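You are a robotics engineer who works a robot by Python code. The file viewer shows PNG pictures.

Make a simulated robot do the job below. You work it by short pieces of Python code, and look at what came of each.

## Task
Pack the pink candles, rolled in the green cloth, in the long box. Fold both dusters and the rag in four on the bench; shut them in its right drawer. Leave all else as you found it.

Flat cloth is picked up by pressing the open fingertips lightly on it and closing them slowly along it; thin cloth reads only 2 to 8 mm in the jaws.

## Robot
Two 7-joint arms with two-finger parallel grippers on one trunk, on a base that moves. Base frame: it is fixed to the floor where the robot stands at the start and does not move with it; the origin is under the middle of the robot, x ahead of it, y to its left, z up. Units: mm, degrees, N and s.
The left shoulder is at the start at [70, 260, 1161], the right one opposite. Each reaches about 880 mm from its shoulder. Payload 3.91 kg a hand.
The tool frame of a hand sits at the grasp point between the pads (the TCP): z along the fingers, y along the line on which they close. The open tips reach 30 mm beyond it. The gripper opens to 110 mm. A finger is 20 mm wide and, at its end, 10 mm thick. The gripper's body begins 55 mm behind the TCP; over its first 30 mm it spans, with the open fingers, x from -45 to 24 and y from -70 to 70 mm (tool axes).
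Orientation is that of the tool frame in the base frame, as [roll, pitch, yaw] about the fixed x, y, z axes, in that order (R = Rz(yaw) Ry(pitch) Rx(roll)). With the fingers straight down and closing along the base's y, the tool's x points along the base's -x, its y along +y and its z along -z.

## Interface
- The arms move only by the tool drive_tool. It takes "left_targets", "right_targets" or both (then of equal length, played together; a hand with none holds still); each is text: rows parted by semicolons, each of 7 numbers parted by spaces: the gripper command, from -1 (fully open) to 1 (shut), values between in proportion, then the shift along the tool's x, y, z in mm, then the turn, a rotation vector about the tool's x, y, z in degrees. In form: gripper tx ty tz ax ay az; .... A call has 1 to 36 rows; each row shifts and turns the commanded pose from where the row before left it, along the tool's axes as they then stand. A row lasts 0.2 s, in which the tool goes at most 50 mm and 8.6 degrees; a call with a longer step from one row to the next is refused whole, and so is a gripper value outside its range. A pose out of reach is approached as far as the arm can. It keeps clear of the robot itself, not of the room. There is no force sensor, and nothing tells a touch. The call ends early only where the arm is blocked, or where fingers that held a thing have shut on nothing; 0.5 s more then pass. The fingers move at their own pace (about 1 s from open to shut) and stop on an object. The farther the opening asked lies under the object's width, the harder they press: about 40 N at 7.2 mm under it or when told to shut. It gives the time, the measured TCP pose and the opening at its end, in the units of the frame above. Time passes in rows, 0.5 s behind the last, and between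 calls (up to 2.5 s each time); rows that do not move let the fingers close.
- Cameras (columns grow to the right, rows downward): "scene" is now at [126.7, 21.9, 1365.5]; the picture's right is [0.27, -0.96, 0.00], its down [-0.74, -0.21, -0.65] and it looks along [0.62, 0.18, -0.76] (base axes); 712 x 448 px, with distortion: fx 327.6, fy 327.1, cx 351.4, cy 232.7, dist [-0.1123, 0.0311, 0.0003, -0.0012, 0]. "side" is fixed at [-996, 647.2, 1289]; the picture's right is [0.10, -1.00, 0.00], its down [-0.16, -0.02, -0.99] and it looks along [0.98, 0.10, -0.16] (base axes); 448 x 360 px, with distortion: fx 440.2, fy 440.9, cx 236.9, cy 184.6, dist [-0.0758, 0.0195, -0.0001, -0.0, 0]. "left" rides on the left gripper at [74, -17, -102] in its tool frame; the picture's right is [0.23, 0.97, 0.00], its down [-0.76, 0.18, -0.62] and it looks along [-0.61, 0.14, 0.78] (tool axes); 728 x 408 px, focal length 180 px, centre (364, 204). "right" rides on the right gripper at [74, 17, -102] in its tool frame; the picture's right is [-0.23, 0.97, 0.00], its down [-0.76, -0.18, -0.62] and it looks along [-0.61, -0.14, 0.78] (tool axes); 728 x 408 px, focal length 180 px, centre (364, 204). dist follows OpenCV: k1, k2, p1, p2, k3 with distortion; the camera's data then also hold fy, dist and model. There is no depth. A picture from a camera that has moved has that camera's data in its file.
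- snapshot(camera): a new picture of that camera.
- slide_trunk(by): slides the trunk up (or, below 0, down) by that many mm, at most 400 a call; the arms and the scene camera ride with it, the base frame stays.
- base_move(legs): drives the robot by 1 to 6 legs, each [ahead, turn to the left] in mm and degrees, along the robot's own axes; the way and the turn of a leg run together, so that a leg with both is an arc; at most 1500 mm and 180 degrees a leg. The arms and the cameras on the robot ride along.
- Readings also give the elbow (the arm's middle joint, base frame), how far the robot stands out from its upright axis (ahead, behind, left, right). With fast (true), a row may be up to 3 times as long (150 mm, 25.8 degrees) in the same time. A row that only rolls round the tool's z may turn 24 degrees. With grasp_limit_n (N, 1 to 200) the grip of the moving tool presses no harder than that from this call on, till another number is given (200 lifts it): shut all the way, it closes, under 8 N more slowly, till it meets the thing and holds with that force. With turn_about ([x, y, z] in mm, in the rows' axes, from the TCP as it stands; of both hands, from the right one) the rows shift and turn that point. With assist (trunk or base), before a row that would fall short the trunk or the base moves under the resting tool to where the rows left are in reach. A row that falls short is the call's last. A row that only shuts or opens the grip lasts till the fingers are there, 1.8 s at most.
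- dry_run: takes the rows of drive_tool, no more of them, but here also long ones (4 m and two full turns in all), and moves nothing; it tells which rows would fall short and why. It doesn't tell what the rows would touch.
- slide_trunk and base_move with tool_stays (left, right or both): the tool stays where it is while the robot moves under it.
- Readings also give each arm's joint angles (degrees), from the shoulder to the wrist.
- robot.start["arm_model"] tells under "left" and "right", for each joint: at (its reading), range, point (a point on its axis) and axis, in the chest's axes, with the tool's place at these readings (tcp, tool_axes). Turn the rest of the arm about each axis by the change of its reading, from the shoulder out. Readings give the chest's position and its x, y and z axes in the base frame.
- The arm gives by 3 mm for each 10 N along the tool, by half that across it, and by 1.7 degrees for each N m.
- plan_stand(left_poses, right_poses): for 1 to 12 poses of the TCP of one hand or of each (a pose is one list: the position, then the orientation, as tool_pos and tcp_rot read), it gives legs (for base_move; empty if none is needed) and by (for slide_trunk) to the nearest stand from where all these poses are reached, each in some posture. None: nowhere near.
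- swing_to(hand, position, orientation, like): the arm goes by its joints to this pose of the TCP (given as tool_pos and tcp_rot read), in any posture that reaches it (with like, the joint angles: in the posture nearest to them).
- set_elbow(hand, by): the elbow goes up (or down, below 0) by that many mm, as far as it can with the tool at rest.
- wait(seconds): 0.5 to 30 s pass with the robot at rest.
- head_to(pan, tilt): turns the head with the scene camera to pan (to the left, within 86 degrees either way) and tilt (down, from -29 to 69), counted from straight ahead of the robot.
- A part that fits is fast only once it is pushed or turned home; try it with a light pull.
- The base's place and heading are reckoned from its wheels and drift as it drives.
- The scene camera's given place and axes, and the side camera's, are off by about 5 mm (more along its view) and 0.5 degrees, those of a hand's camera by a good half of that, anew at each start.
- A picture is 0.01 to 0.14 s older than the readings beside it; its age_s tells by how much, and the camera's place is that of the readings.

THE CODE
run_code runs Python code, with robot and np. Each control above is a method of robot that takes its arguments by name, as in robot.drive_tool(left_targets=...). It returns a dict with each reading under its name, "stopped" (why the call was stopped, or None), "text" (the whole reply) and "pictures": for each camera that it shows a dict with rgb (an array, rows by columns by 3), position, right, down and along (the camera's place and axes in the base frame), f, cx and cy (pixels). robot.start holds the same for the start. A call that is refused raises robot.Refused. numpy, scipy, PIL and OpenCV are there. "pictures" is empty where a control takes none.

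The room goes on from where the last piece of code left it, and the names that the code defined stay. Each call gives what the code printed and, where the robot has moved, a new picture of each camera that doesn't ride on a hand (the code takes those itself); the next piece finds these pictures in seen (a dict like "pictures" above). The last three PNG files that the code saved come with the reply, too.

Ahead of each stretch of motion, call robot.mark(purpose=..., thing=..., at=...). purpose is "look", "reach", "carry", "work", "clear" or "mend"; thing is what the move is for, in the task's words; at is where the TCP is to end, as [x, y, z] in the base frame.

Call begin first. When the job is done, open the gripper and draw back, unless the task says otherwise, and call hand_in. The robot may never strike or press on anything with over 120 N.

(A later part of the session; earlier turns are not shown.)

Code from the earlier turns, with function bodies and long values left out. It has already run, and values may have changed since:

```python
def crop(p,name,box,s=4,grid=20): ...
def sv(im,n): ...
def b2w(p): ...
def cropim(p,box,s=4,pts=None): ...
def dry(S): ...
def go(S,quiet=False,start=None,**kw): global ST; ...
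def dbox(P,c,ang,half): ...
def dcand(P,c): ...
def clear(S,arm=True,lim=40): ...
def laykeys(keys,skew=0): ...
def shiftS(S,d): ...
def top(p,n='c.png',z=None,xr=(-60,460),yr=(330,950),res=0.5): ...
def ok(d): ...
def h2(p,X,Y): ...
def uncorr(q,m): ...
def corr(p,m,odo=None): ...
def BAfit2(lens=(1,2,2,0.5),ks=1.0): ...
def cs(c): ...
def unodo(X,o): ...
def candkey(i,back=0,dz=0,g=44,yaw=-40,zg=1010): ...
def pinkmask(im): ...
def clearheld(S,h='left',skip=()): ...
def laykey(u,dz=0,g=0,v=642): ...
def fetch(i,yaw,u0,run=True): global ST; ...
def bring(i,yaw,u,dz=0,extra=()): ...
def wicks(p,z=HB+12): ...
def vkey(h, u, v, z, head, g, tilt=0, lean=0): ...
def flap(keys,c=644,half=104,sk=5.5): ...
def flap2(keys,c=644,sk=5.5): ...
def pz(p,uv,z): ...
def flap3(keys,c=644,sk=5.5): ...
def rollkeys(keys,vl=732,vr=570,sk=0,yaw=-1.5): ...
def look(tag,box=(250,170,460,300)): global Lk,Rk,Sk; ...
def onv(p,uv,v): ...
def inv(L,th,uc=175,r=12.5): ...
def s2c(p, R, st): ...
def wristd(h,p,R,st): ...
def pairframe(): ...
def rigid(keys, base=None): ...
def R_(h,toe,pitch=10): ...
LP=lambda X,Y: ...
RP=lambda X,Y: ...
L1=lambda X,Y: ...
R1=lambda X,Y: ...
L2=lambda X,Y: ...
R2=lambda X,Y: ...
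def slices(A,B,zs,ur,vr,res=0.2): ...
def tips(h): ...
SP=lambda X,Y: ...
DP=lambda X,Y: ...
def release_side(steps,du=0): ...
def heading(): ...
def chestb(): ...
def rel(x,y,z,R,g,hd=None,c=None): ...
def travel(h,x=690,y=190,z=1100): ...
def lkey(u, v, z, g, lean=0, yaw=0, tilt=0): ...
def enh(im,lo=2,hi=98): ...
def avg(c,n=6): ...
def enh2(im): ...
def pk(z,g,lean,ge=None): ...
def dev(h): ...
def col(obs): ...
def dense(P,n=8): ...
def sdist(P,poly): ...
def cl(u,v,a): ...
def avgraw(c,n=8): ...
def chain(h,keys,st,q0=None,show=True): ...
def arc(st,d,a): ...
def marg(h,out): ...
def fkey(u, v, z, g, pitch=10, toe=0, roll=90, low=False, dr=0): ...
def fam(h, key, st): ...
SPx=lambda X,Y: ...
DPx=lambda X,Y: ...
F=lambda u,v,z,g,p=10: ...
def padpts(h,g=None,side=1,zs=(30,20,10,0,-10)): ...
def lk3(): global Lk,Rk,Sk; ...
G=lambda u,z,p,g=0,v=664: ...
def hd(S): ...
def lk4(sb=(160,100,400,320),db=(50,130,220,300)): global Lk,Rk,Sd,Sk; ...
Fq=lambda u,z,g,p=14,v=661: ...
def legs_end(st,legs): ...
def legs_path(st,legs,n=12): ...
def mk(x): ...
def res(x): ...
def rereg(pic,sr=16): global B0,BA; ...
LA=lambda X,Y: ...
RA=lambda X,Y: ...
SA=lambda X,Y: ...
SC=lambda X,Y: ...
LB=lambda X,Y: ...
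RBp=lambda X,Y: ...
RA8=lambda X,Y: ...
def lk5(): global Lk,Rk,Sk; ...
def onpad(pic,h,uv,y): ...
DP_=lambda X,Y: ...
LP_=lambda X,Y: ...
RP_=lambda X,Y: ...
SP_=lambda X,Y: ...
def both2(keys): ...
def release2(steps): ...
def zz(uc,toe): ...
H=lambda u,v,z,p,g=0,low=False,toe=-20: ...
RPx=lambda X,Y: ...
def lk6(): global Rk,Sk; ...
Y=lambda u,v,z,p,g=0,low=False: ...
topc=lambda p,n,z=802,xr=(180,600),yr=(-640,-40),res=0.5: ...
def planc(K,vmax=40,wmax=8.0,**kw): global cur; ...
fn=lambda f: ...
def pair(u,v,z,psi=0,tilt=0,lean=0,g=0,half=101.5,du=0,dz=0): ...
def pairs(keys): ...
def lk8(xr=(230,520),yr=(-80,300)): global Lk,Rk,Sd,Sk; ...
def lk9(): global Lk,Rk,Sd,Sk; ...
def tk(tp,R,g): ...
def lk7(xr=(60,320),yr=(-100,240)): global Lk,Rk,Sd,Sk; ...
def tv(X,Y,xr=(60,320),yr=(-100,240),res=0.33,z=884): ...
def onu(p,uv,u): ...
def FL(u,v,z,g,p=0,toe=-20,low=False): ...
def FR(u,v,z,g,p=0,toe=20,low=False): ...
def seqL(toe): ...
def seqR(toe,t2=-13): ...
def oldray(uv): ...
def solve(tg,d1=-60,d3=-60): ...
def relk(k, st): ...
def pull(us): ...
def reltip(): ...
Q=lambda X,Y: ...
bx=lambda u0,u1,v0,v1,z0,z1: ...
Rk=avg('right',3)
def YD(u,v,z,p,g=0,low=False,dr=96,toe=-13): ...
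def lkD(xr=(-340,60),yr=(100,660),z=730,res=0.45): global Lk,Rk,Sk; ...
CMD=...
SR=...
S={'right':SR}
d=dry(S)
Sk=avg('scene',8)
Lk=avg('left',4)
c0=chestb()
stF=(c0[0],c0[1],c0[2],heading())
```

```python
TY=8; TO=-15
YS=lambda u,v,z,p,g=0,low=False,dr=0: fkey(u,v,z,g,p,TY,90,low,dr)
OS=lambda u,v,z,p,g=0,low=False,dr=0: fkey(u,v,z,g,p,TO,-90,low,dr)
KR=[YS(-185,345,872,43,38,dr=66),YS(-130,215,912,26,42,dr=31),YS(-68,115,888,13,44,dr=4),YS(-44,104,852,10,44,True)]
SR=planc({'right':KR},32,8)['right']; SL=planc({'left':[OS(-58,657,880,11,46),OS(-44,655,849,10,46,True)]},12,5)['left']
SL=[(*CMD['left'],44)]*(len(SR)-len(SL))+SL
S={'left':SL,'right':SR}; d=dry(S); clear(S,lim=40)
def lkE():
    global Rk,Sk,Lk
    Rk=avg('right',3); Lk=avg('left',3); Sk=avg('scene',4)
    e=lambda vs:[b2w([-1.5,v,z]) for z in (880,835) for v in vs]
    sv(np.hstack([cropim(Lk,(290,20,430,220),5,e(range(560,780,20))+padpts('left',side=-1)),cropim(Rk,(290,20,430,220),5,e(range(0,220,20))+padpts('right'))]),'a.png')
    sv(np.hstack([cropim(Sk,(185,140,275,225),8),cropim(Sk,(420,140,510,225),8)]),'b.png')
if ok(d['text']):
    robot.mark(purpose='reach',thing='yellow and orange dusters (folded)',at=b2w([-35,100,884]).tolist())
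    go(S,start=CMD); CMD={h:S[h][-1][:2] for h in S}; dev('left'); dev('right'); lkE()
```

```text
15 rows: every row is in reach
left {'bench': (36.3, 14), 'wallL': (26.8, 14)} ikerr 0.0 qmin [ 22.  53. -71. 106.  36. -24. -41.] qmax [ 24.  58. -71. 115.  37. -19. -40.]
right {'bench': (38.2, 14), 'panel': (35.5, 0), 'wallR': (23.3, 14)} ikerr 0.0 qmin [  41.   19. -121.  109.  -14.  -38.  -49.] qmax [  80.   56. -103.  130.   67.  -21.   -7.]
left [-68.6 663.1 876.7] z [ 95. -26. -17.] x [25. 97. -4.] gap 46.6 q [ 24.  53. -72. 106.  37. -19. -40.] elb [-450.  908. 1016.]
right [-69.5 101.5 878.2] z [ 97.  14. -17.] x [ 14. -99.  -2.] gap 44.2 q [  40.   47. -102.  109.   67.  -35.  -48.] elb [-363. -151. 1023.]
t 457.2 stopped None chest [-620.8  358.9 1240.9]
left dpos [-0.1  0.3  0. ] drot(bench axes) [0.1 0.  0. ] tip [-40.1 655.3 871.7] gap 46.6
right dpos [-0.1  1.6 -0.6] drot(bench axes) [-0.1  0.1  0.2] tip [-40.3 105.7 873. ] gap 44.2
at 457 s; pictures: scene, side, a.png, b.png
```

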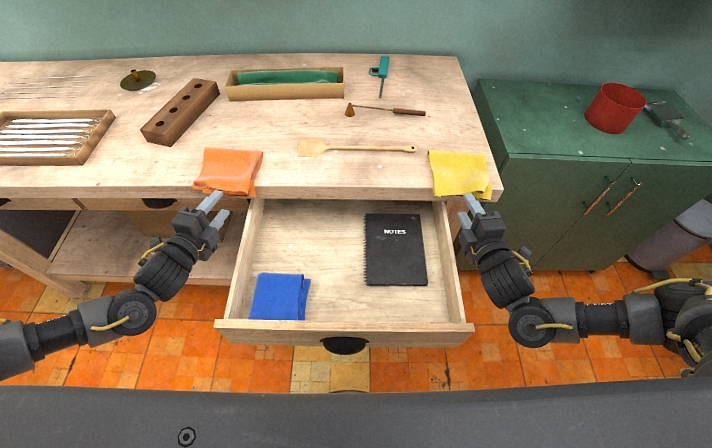

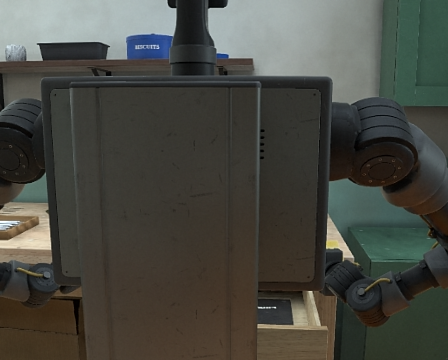

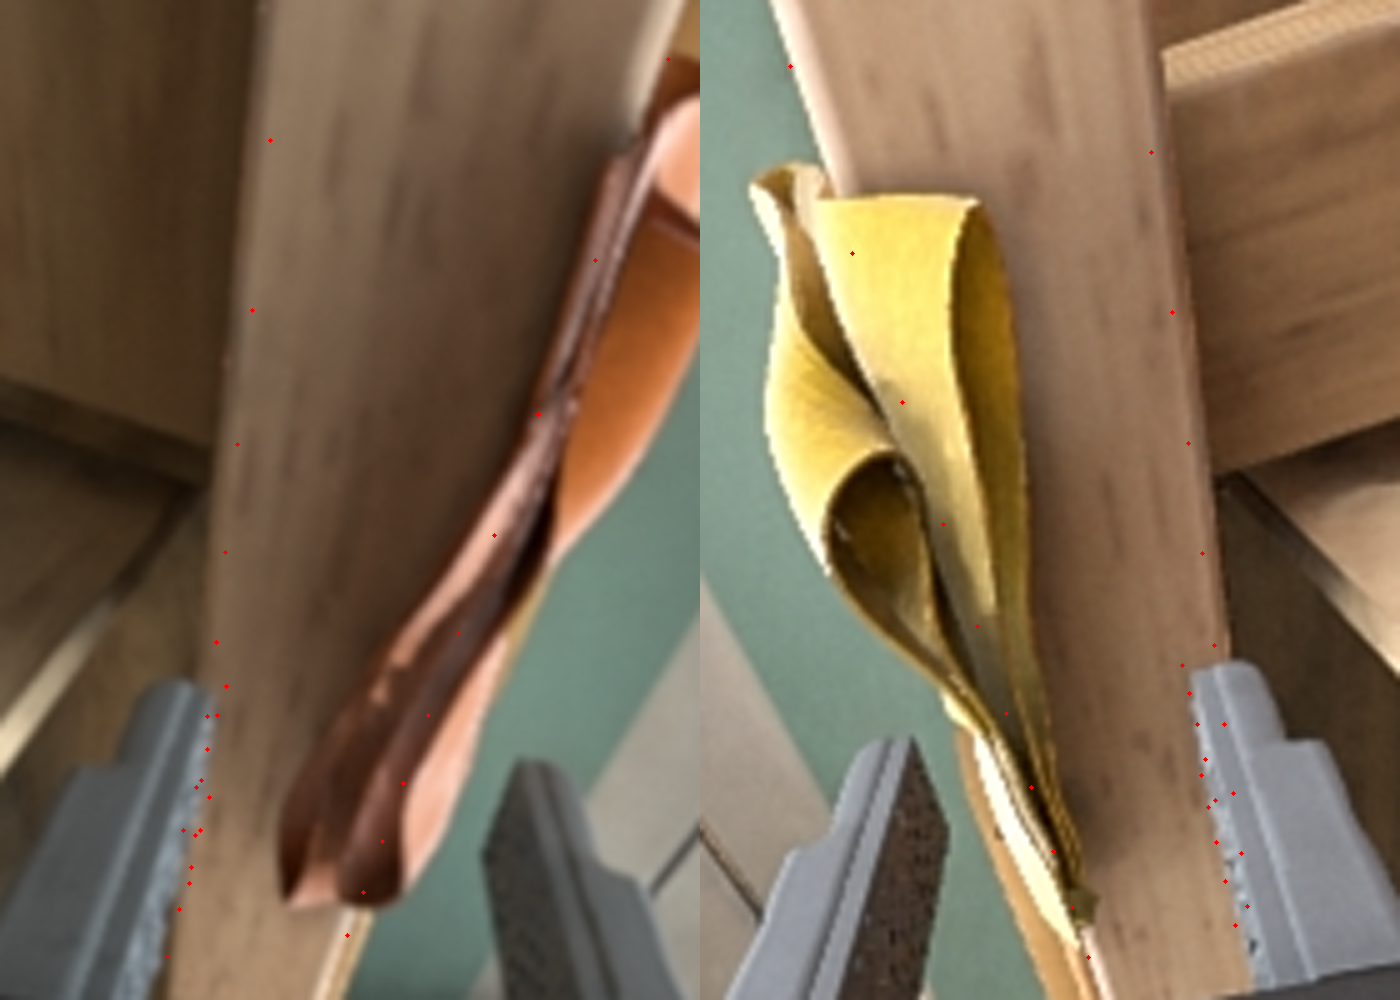

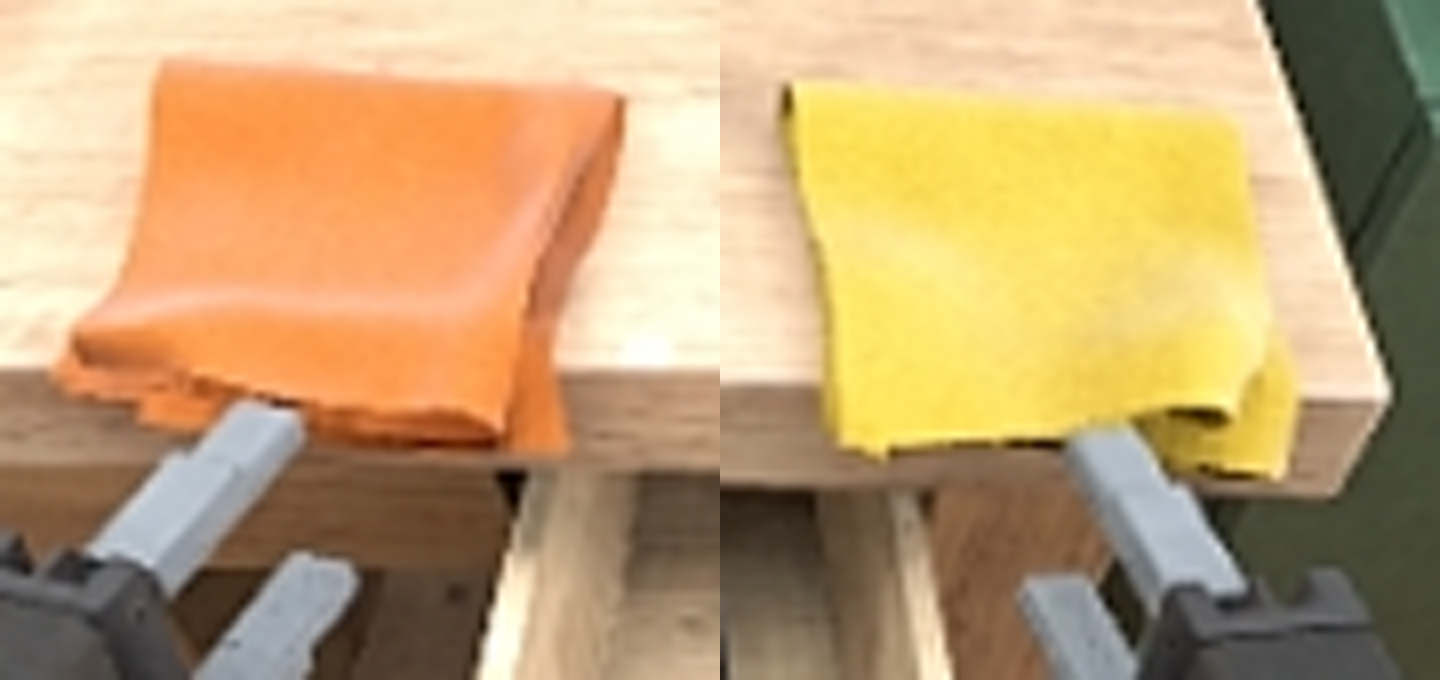

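```python
def seq(F,v,u0,z0):
    return [F(-26,v,z0,10,46,True),F(u0-7,v,z0+1,8,44,True),F(u0,v,z0+2,7,42,True),F(u0,v,858,7,40,True),F(u0,v,866,6,34,True),F(u0-1.5,v,873,5,29,True),F(u0-3.5,v,878,4,24,True),F(u0-4,v,880.5,3,22,True)]
S={'left':seq(OS,654,-5.6,850),'right':seq(YS,103,-4.6,852)}; d=dry(S); clear(S,lim=25)
if ok(d['text']):
    go(S,start=CMD); CMD={h:S[h][-1][:2] for h in S}; dev('left'); dev('right'); lkE()
    sv(np.hstack([cropim(Lk,(310,70,430,220),6,padpts('left',side=-1)),cropim(Rk,(300,70,420,220),6,padpts('right'))]),'a.png')
```

```text
8 rows: every row is in reach
left {'bench': (3.0, 2), 'wallL': (22.9, 2)} ikerr 0.0 qmin [ 26.  49. -71.  99.  34. -19. -41.] qmax [ 28.  52. -71. 103.  39. -13. -38.]
right {'bench': (3.2, 2), 'wallR': (19.3, 2)} ikerr 0.0 qmin [  42.   45. -102.  101.   63.  -35.  -46.] qmax [  43.   47. -101.  106.   67.  -29.  -42.]
left [-37.5 662.4 893.2] z [ 96. -26.  -5.] x [26. 97. -1.] gap 23.8 q [ 26.  50. -70. 100.  38. -13. -41.] elb [-436.  893. 1004.]
right [-38.  100.2 892.6] z [99. 14. -5.] x [ 14. -99.  -1.] gap 21.3 q [  42.   44. -102.  102.   68.  -30.  -46.] elb [-351. -139. 1019.]
t 459.4 stopped None chest [-620.8  358.9 1240.1]
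left dpos [0.4 0.6 0.2] drot(bench axes) [ 0.2  0.1 -0.1] tip [ -8.6 654.6 891.6] gap 23.8
right dpos [-0.3  1.3 -0.4] drot(bench axes) [-0.  -0.1  0.1] tip [ -8.3 104.4 891.1] gap 21.3
at 459 s; pictures: scene, side, b.png, a.png
```

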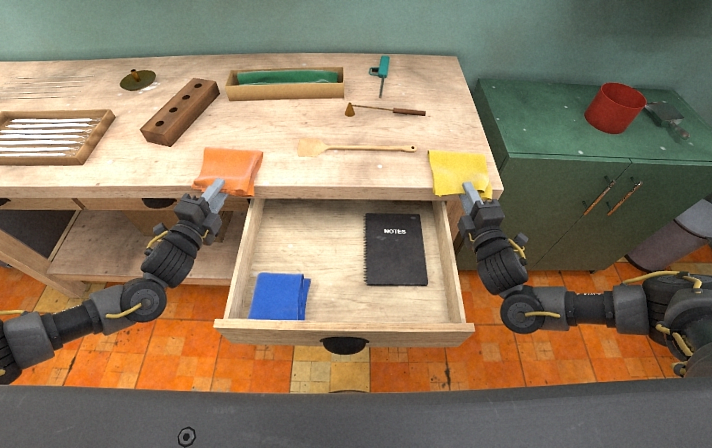

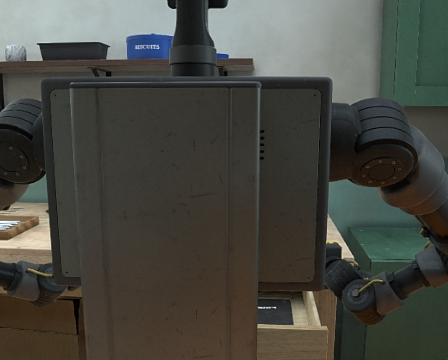

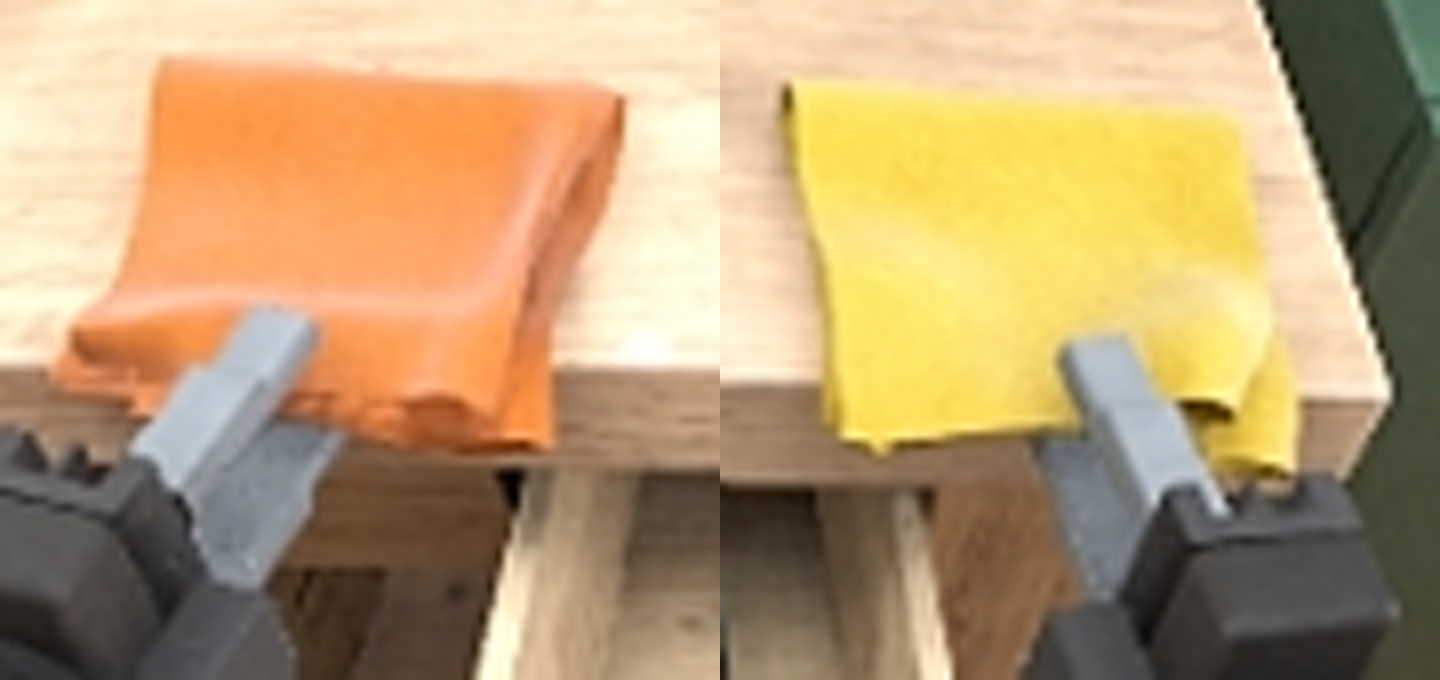

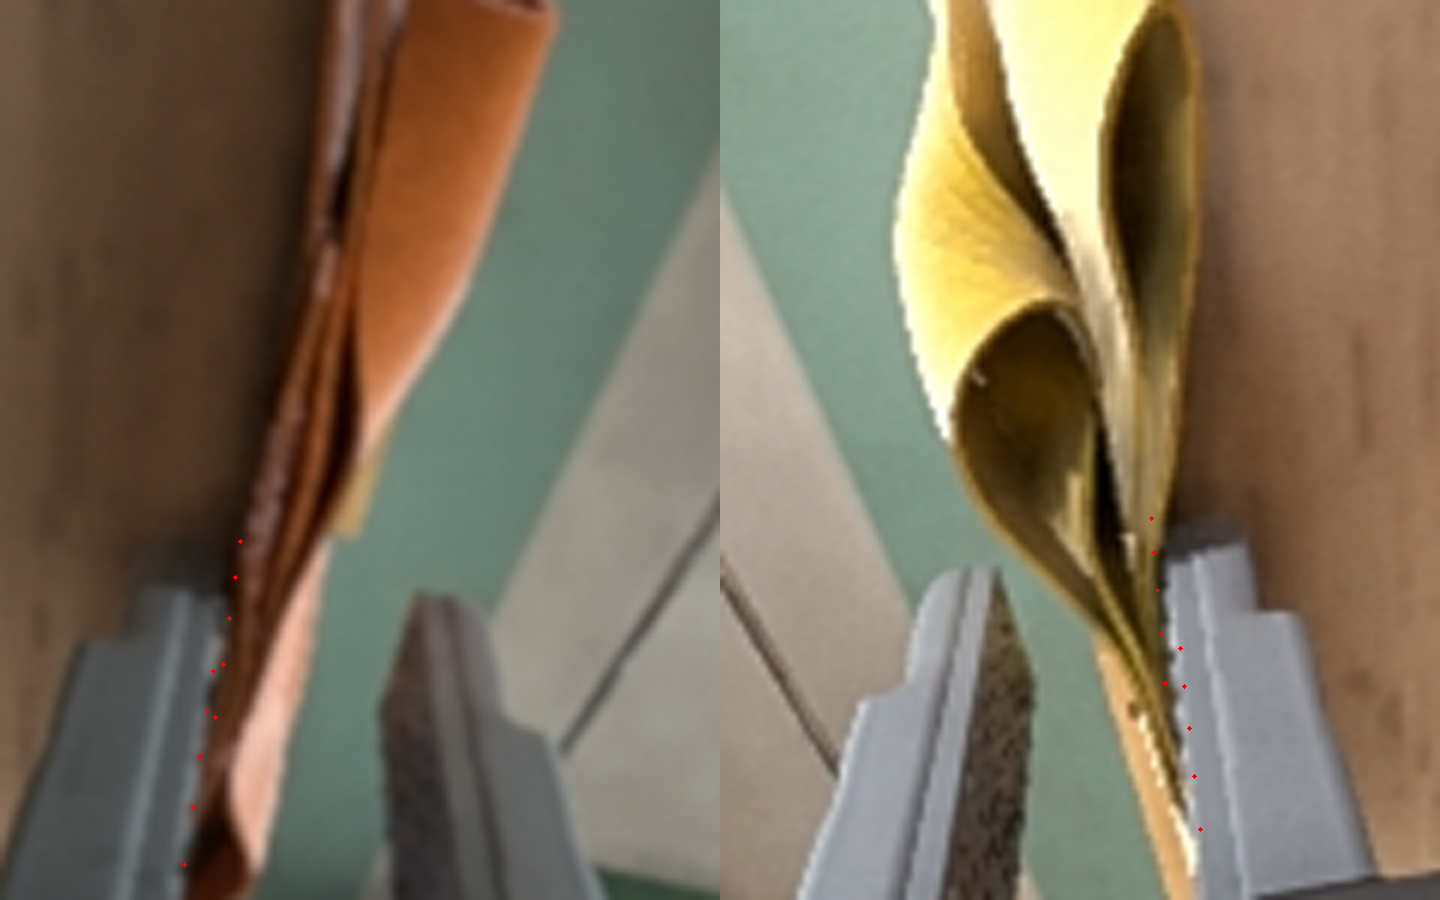

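```python
def seq2(F,v,u0): return [F(u0-1.5,v,880.5,3,15,True),F(u0,v,880.5,3,8,True),F(u0,v,883,3,0),F(u0,v,883,3,0)]
S={'left':seq2(OS,654,-5.4),'right':seq2(YS,103,-4.0)}
go(S,start=CMD); CMD={h:S[h][-1][:2] for h in S}; dev('left'); dev('right'); lkE()
sv(np.hstack([cropim(Lk,(310,70,430,220),6,padpts('left',side=-1)),cropim(Rk,(300,70,420,220),6,padpts('right'))]),'a.png')
```

```text
left [-34.  662.3 885.1] z [ 96. -26.  -5.] x [26. 97. -1.] gap 4.2 q [ 26.  49. -70.  98.  38. -12. -41.] elb [-434.  888. 1000.]
right [-34.2 100.2 884. ] z [99. 14. -5.] x [ 14. -99.  -1.] gap 4.2 q [  41.   44. -101.  100.   67.  -29.  -44.] elb [-349. -135. 1015.]
t 460.3 stopped None chest [-621.1  359.  1240.1]
left dpos [0.3 0.6 0.6] drot(bench axes) [ 0.2  0.1 -0.1] tip [ -5.1 654.5 883.5] gap 4.2
right dpos [-0.6  1.4 -0.6] drot(bench axes) [ 0.  -0.2 -0. ] tip [ -4.6 104.4 882.5] gap 4.2
at 460 s; pictures: scene, side, b.png, a.png
```

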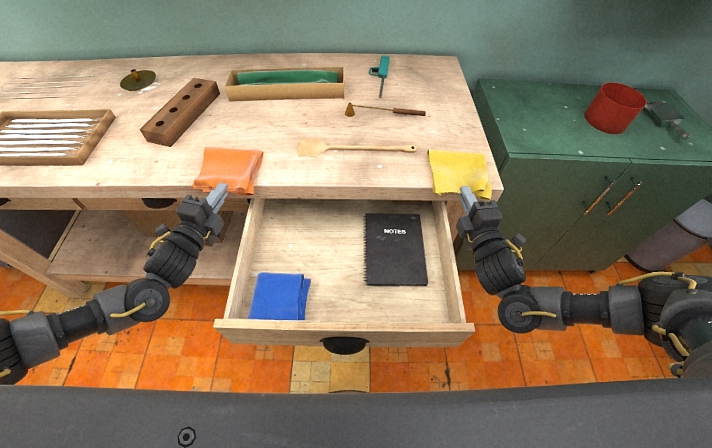

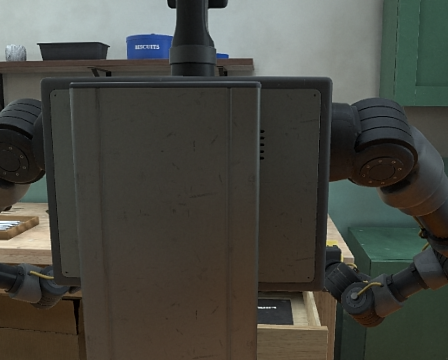

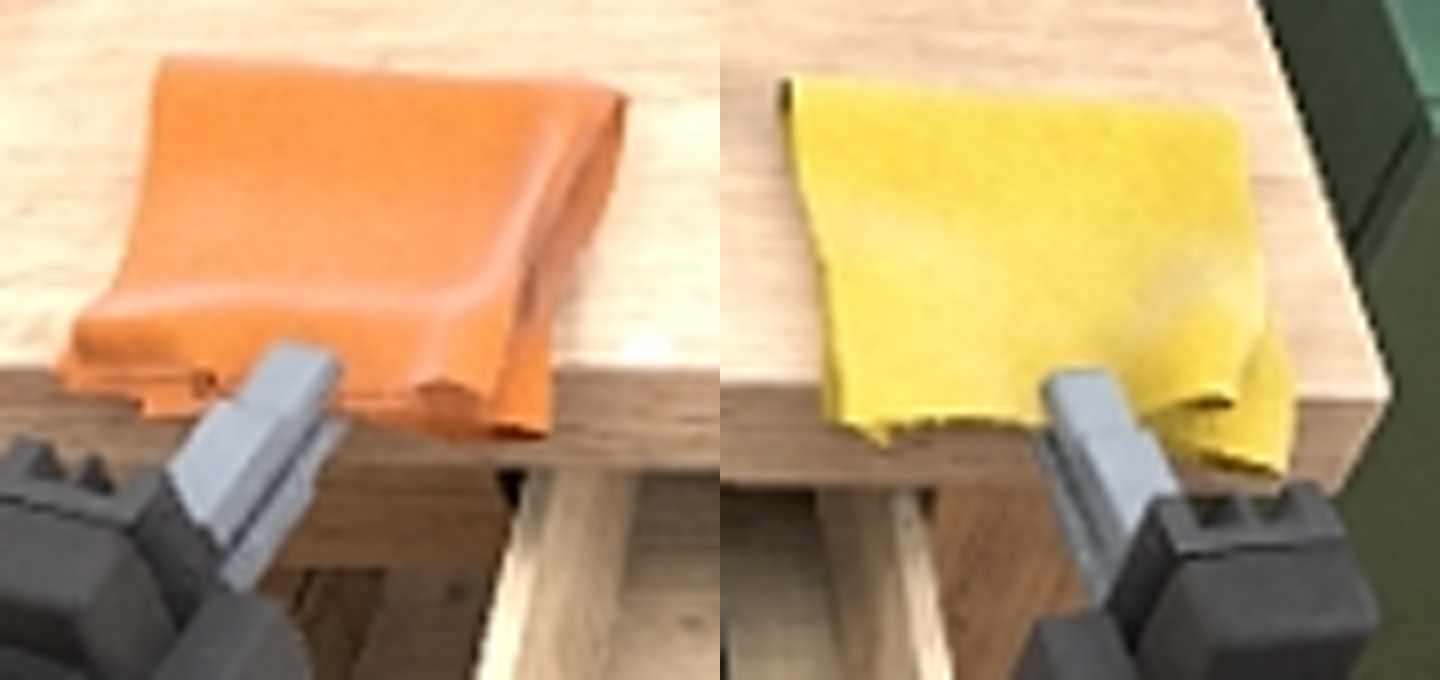

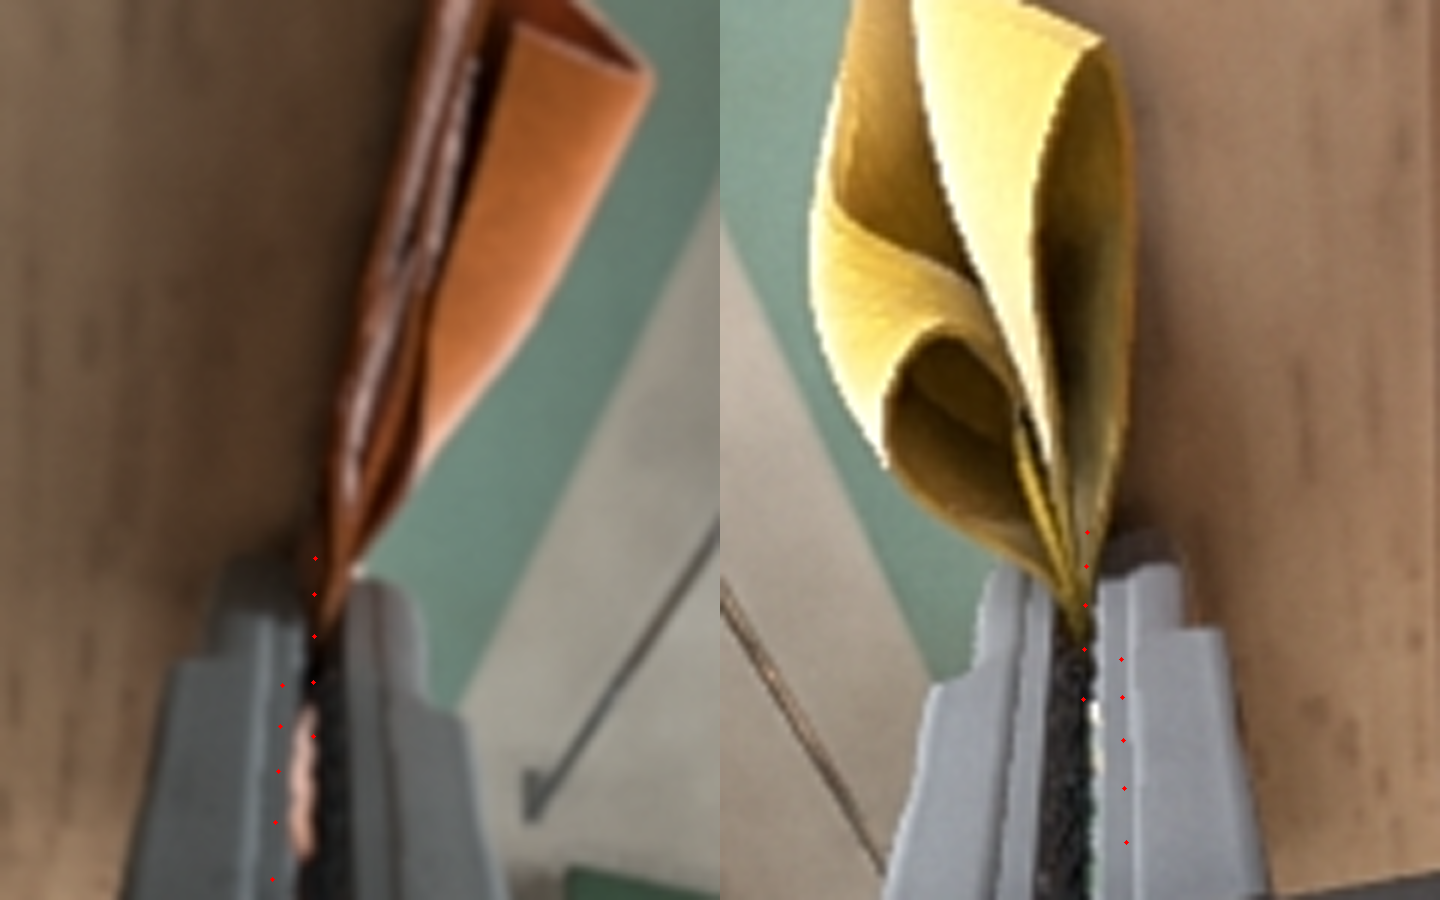

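```python
KR=[YS(-14,103,912,10),YS(-45,104,975,25),YS(-92,125,1005,34,dr=14),YS(-160,240,990,38,dr=50),YS(-216,370,955,38,dr=82),YS(-226,405,900,37,dr=88)]
KL=[OS(-15,654,912,10),OS(-45,652,975,25),OS(-82,635,1005,36),OS(-84,575,1000,43),OS(-68,520,975,46),OS(-58,505,925,46)]
S=planc({'left':KL,'right':KR},28,7); d=dry(S); clear(S,lim=50); hd(S)
if ok(d['text']):
    robot.mark(purpose='carry',thing='yellow and orange dusters (folded)',at=b2w([-222,305,762]).tolist())
    go(S,start=CMD); CMD={h:S[h][-1][:2] for h in S}; lkD(); crop(Sk,'b.png',(200,150,480,350),5,20)
```

```text
20 rows: every row is in reach
left {'bench': (9.7, 0), 'wallL': (41.7, 0)} ikerr 0.0 qmin [ 27.  38. -84. 103. -69. -53. -40.] qmax [ 80.  66. -68. 135.  35. -17.  69.]
right {'bench': (9.7, 0), 'panel': (44.9, 0), 'wallR': (38.8, 0)} ikerr 0.0 qmin [  43.   28. -114.  105.  -19.  -60.  -45.] qmax [  92.   65. -100.  139.   65.   -3.   21.]
hand-hand [497, 497, 496, 495, 491, 479, 463, 443, 416, 380, 341, 306, 266, 230, 195, 162, 133, 112, 100, 96]
left [-77.7 513.7 945.9] z [ 67. -26. -69.] x [ 18.  97. -18.] gap 4.2 q [ 69.  38. -82. 121. -58. -53.  53.] elb [-263.  834. 1128.]
right [-223.3  383.4  917.1] z [-11.  80. -59.] x [99.  8. -8.] gap 4.2 q [  79.   28. -111.  116.  -17.   -3.  -17.] elb [-204.  -47. 1161.]
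t 465.0 stopped None chest [-620.9  358.7 1239.6]
at 466 s; pictures: scene, side, a.png, c.png, b.png
```

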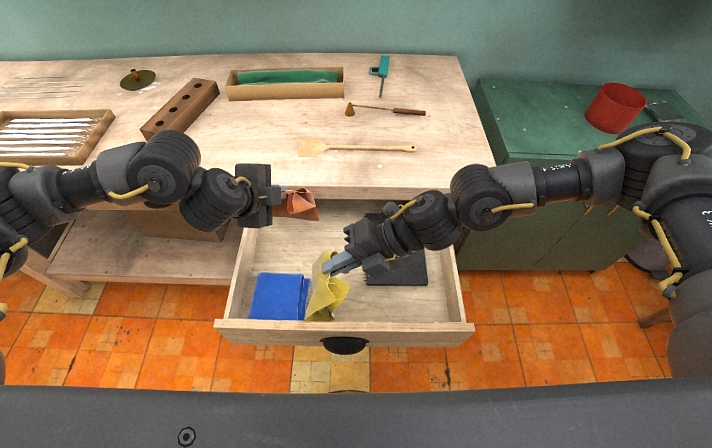

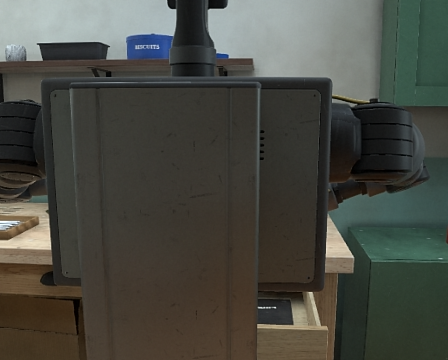

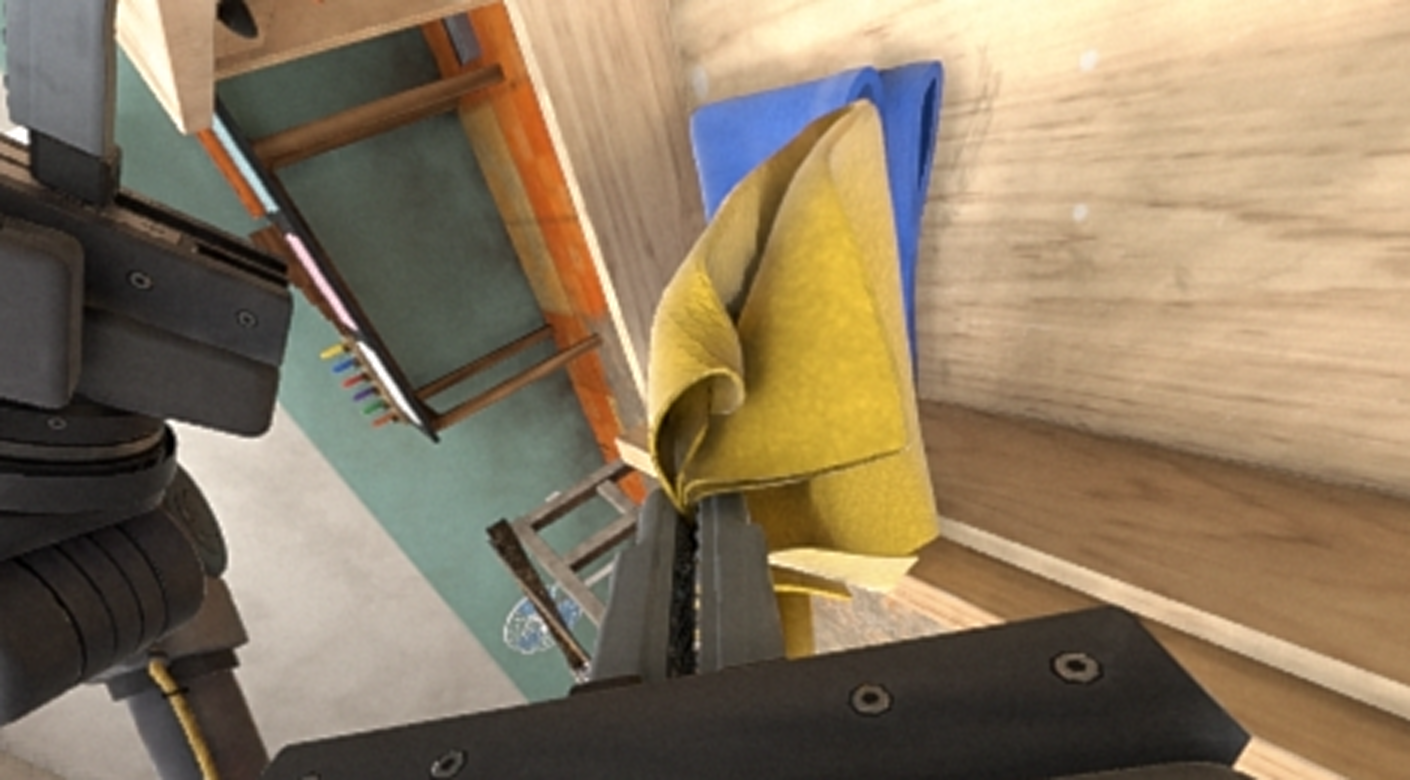

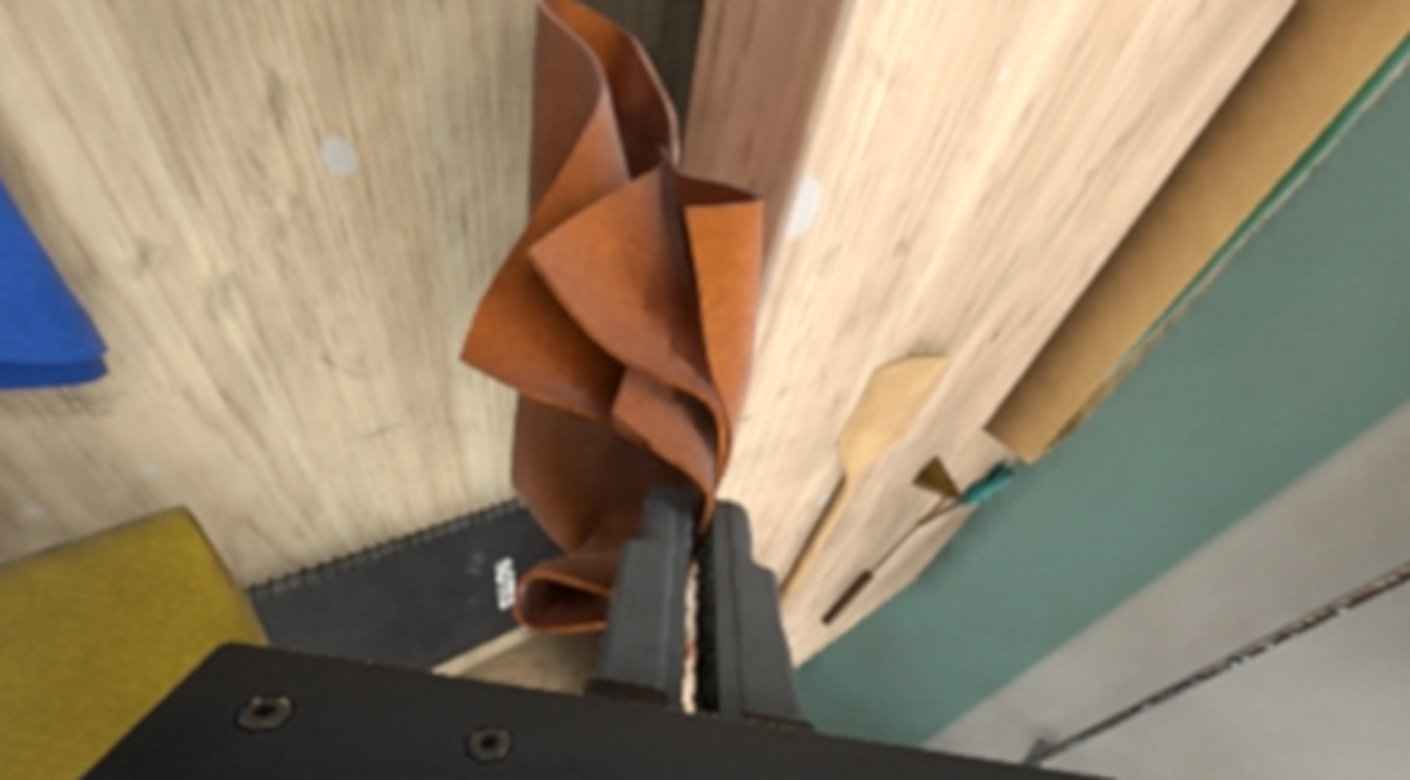

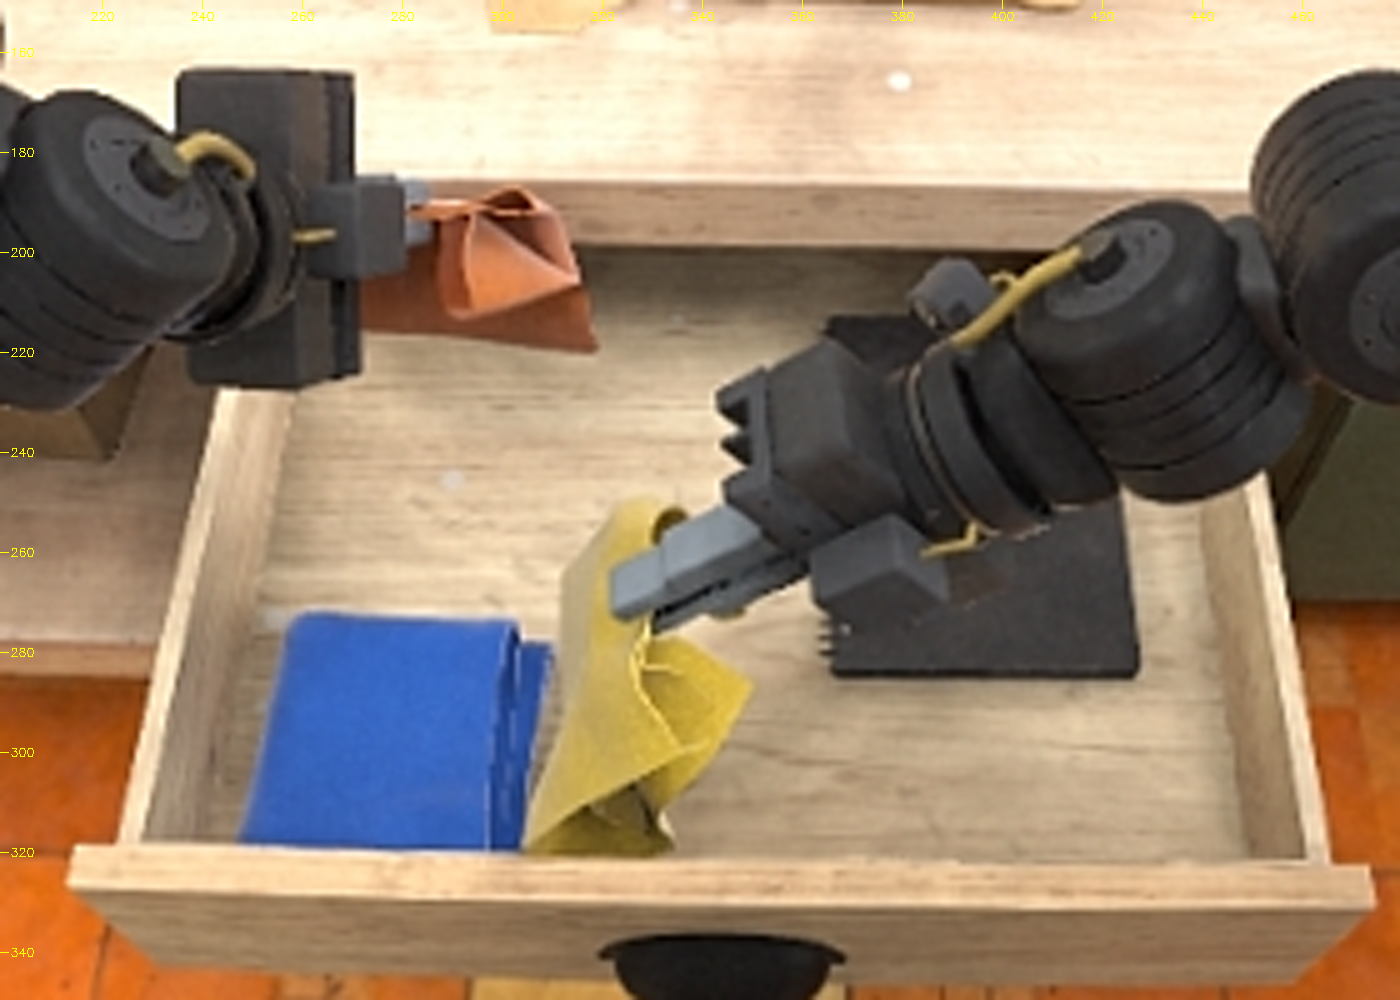

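```python
Y2=lambda u,v,z,p,g=0,low=False: YS(u,v,z,p,g,low,88)
S=planc({'right':[Y2(-225,421,870,34),Y2(-225,427,848,32),Y2(-225,413,826,30),Y2(-225,381,801,27),Y2(-225,348,780,26)]},16,5); d=dry(S); clear(S,lim=40); hd({'left':[(*CMD['left'],4)]*len(S['right']),'right':S['right']})
def lkR():
    global Rk,Sk,Lk
    Rk=avg('right',2); Sk=avg('scene',4); Lk=avg('left',2)
    sv(cropim(Rk,(230,20,530,240),4),'a.png'); crop(Sk,'b.png',(280,240,420,340),9,20); sv(cropim(Lk,(0,60,330,300),4),'c.png')
if ok(d['text']):
    go(S,start=CMD); CMD['right']=S['right'][-1][:2]; lkR()
```

```text
12 rows: every row is in reach
right {'panel': (39.5, 10), 'wallR': (14.4, 11), 'floor': (37.7, 11), 'book': (31.6, 11)} ikerr 0.0 qmin [  61.   26. -116.   97.  -17.   -3.  -40.] qmax [  78.   34. -112.  114.   -1.   16.  -18.]
hand-hand [96, 96, 99, 96, 102, 116, 130, 146, 162, 177, 193, 200]
left [-77.3 513.7 946. ] z [ 67. -26. -69.] x [ 18.  97. -18.] gap 4.2 q [ 69.  38. -82. 121. -59. -53.  53.] elb [-263.  834. 1129.]
right [-221.9  322.8  792.2] z [-11.  89. -44.] x [99.  9. -6.] gap 4.2 q [  62.   34. -117.   97.   -1.   16.  -39.] elb [-259.  -83. 1071.]
t 468.5 stopped None chest [-620.7  359.  1239.6]
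at 469 s; pictures: scene, side, a.png, b.png, c.png
```

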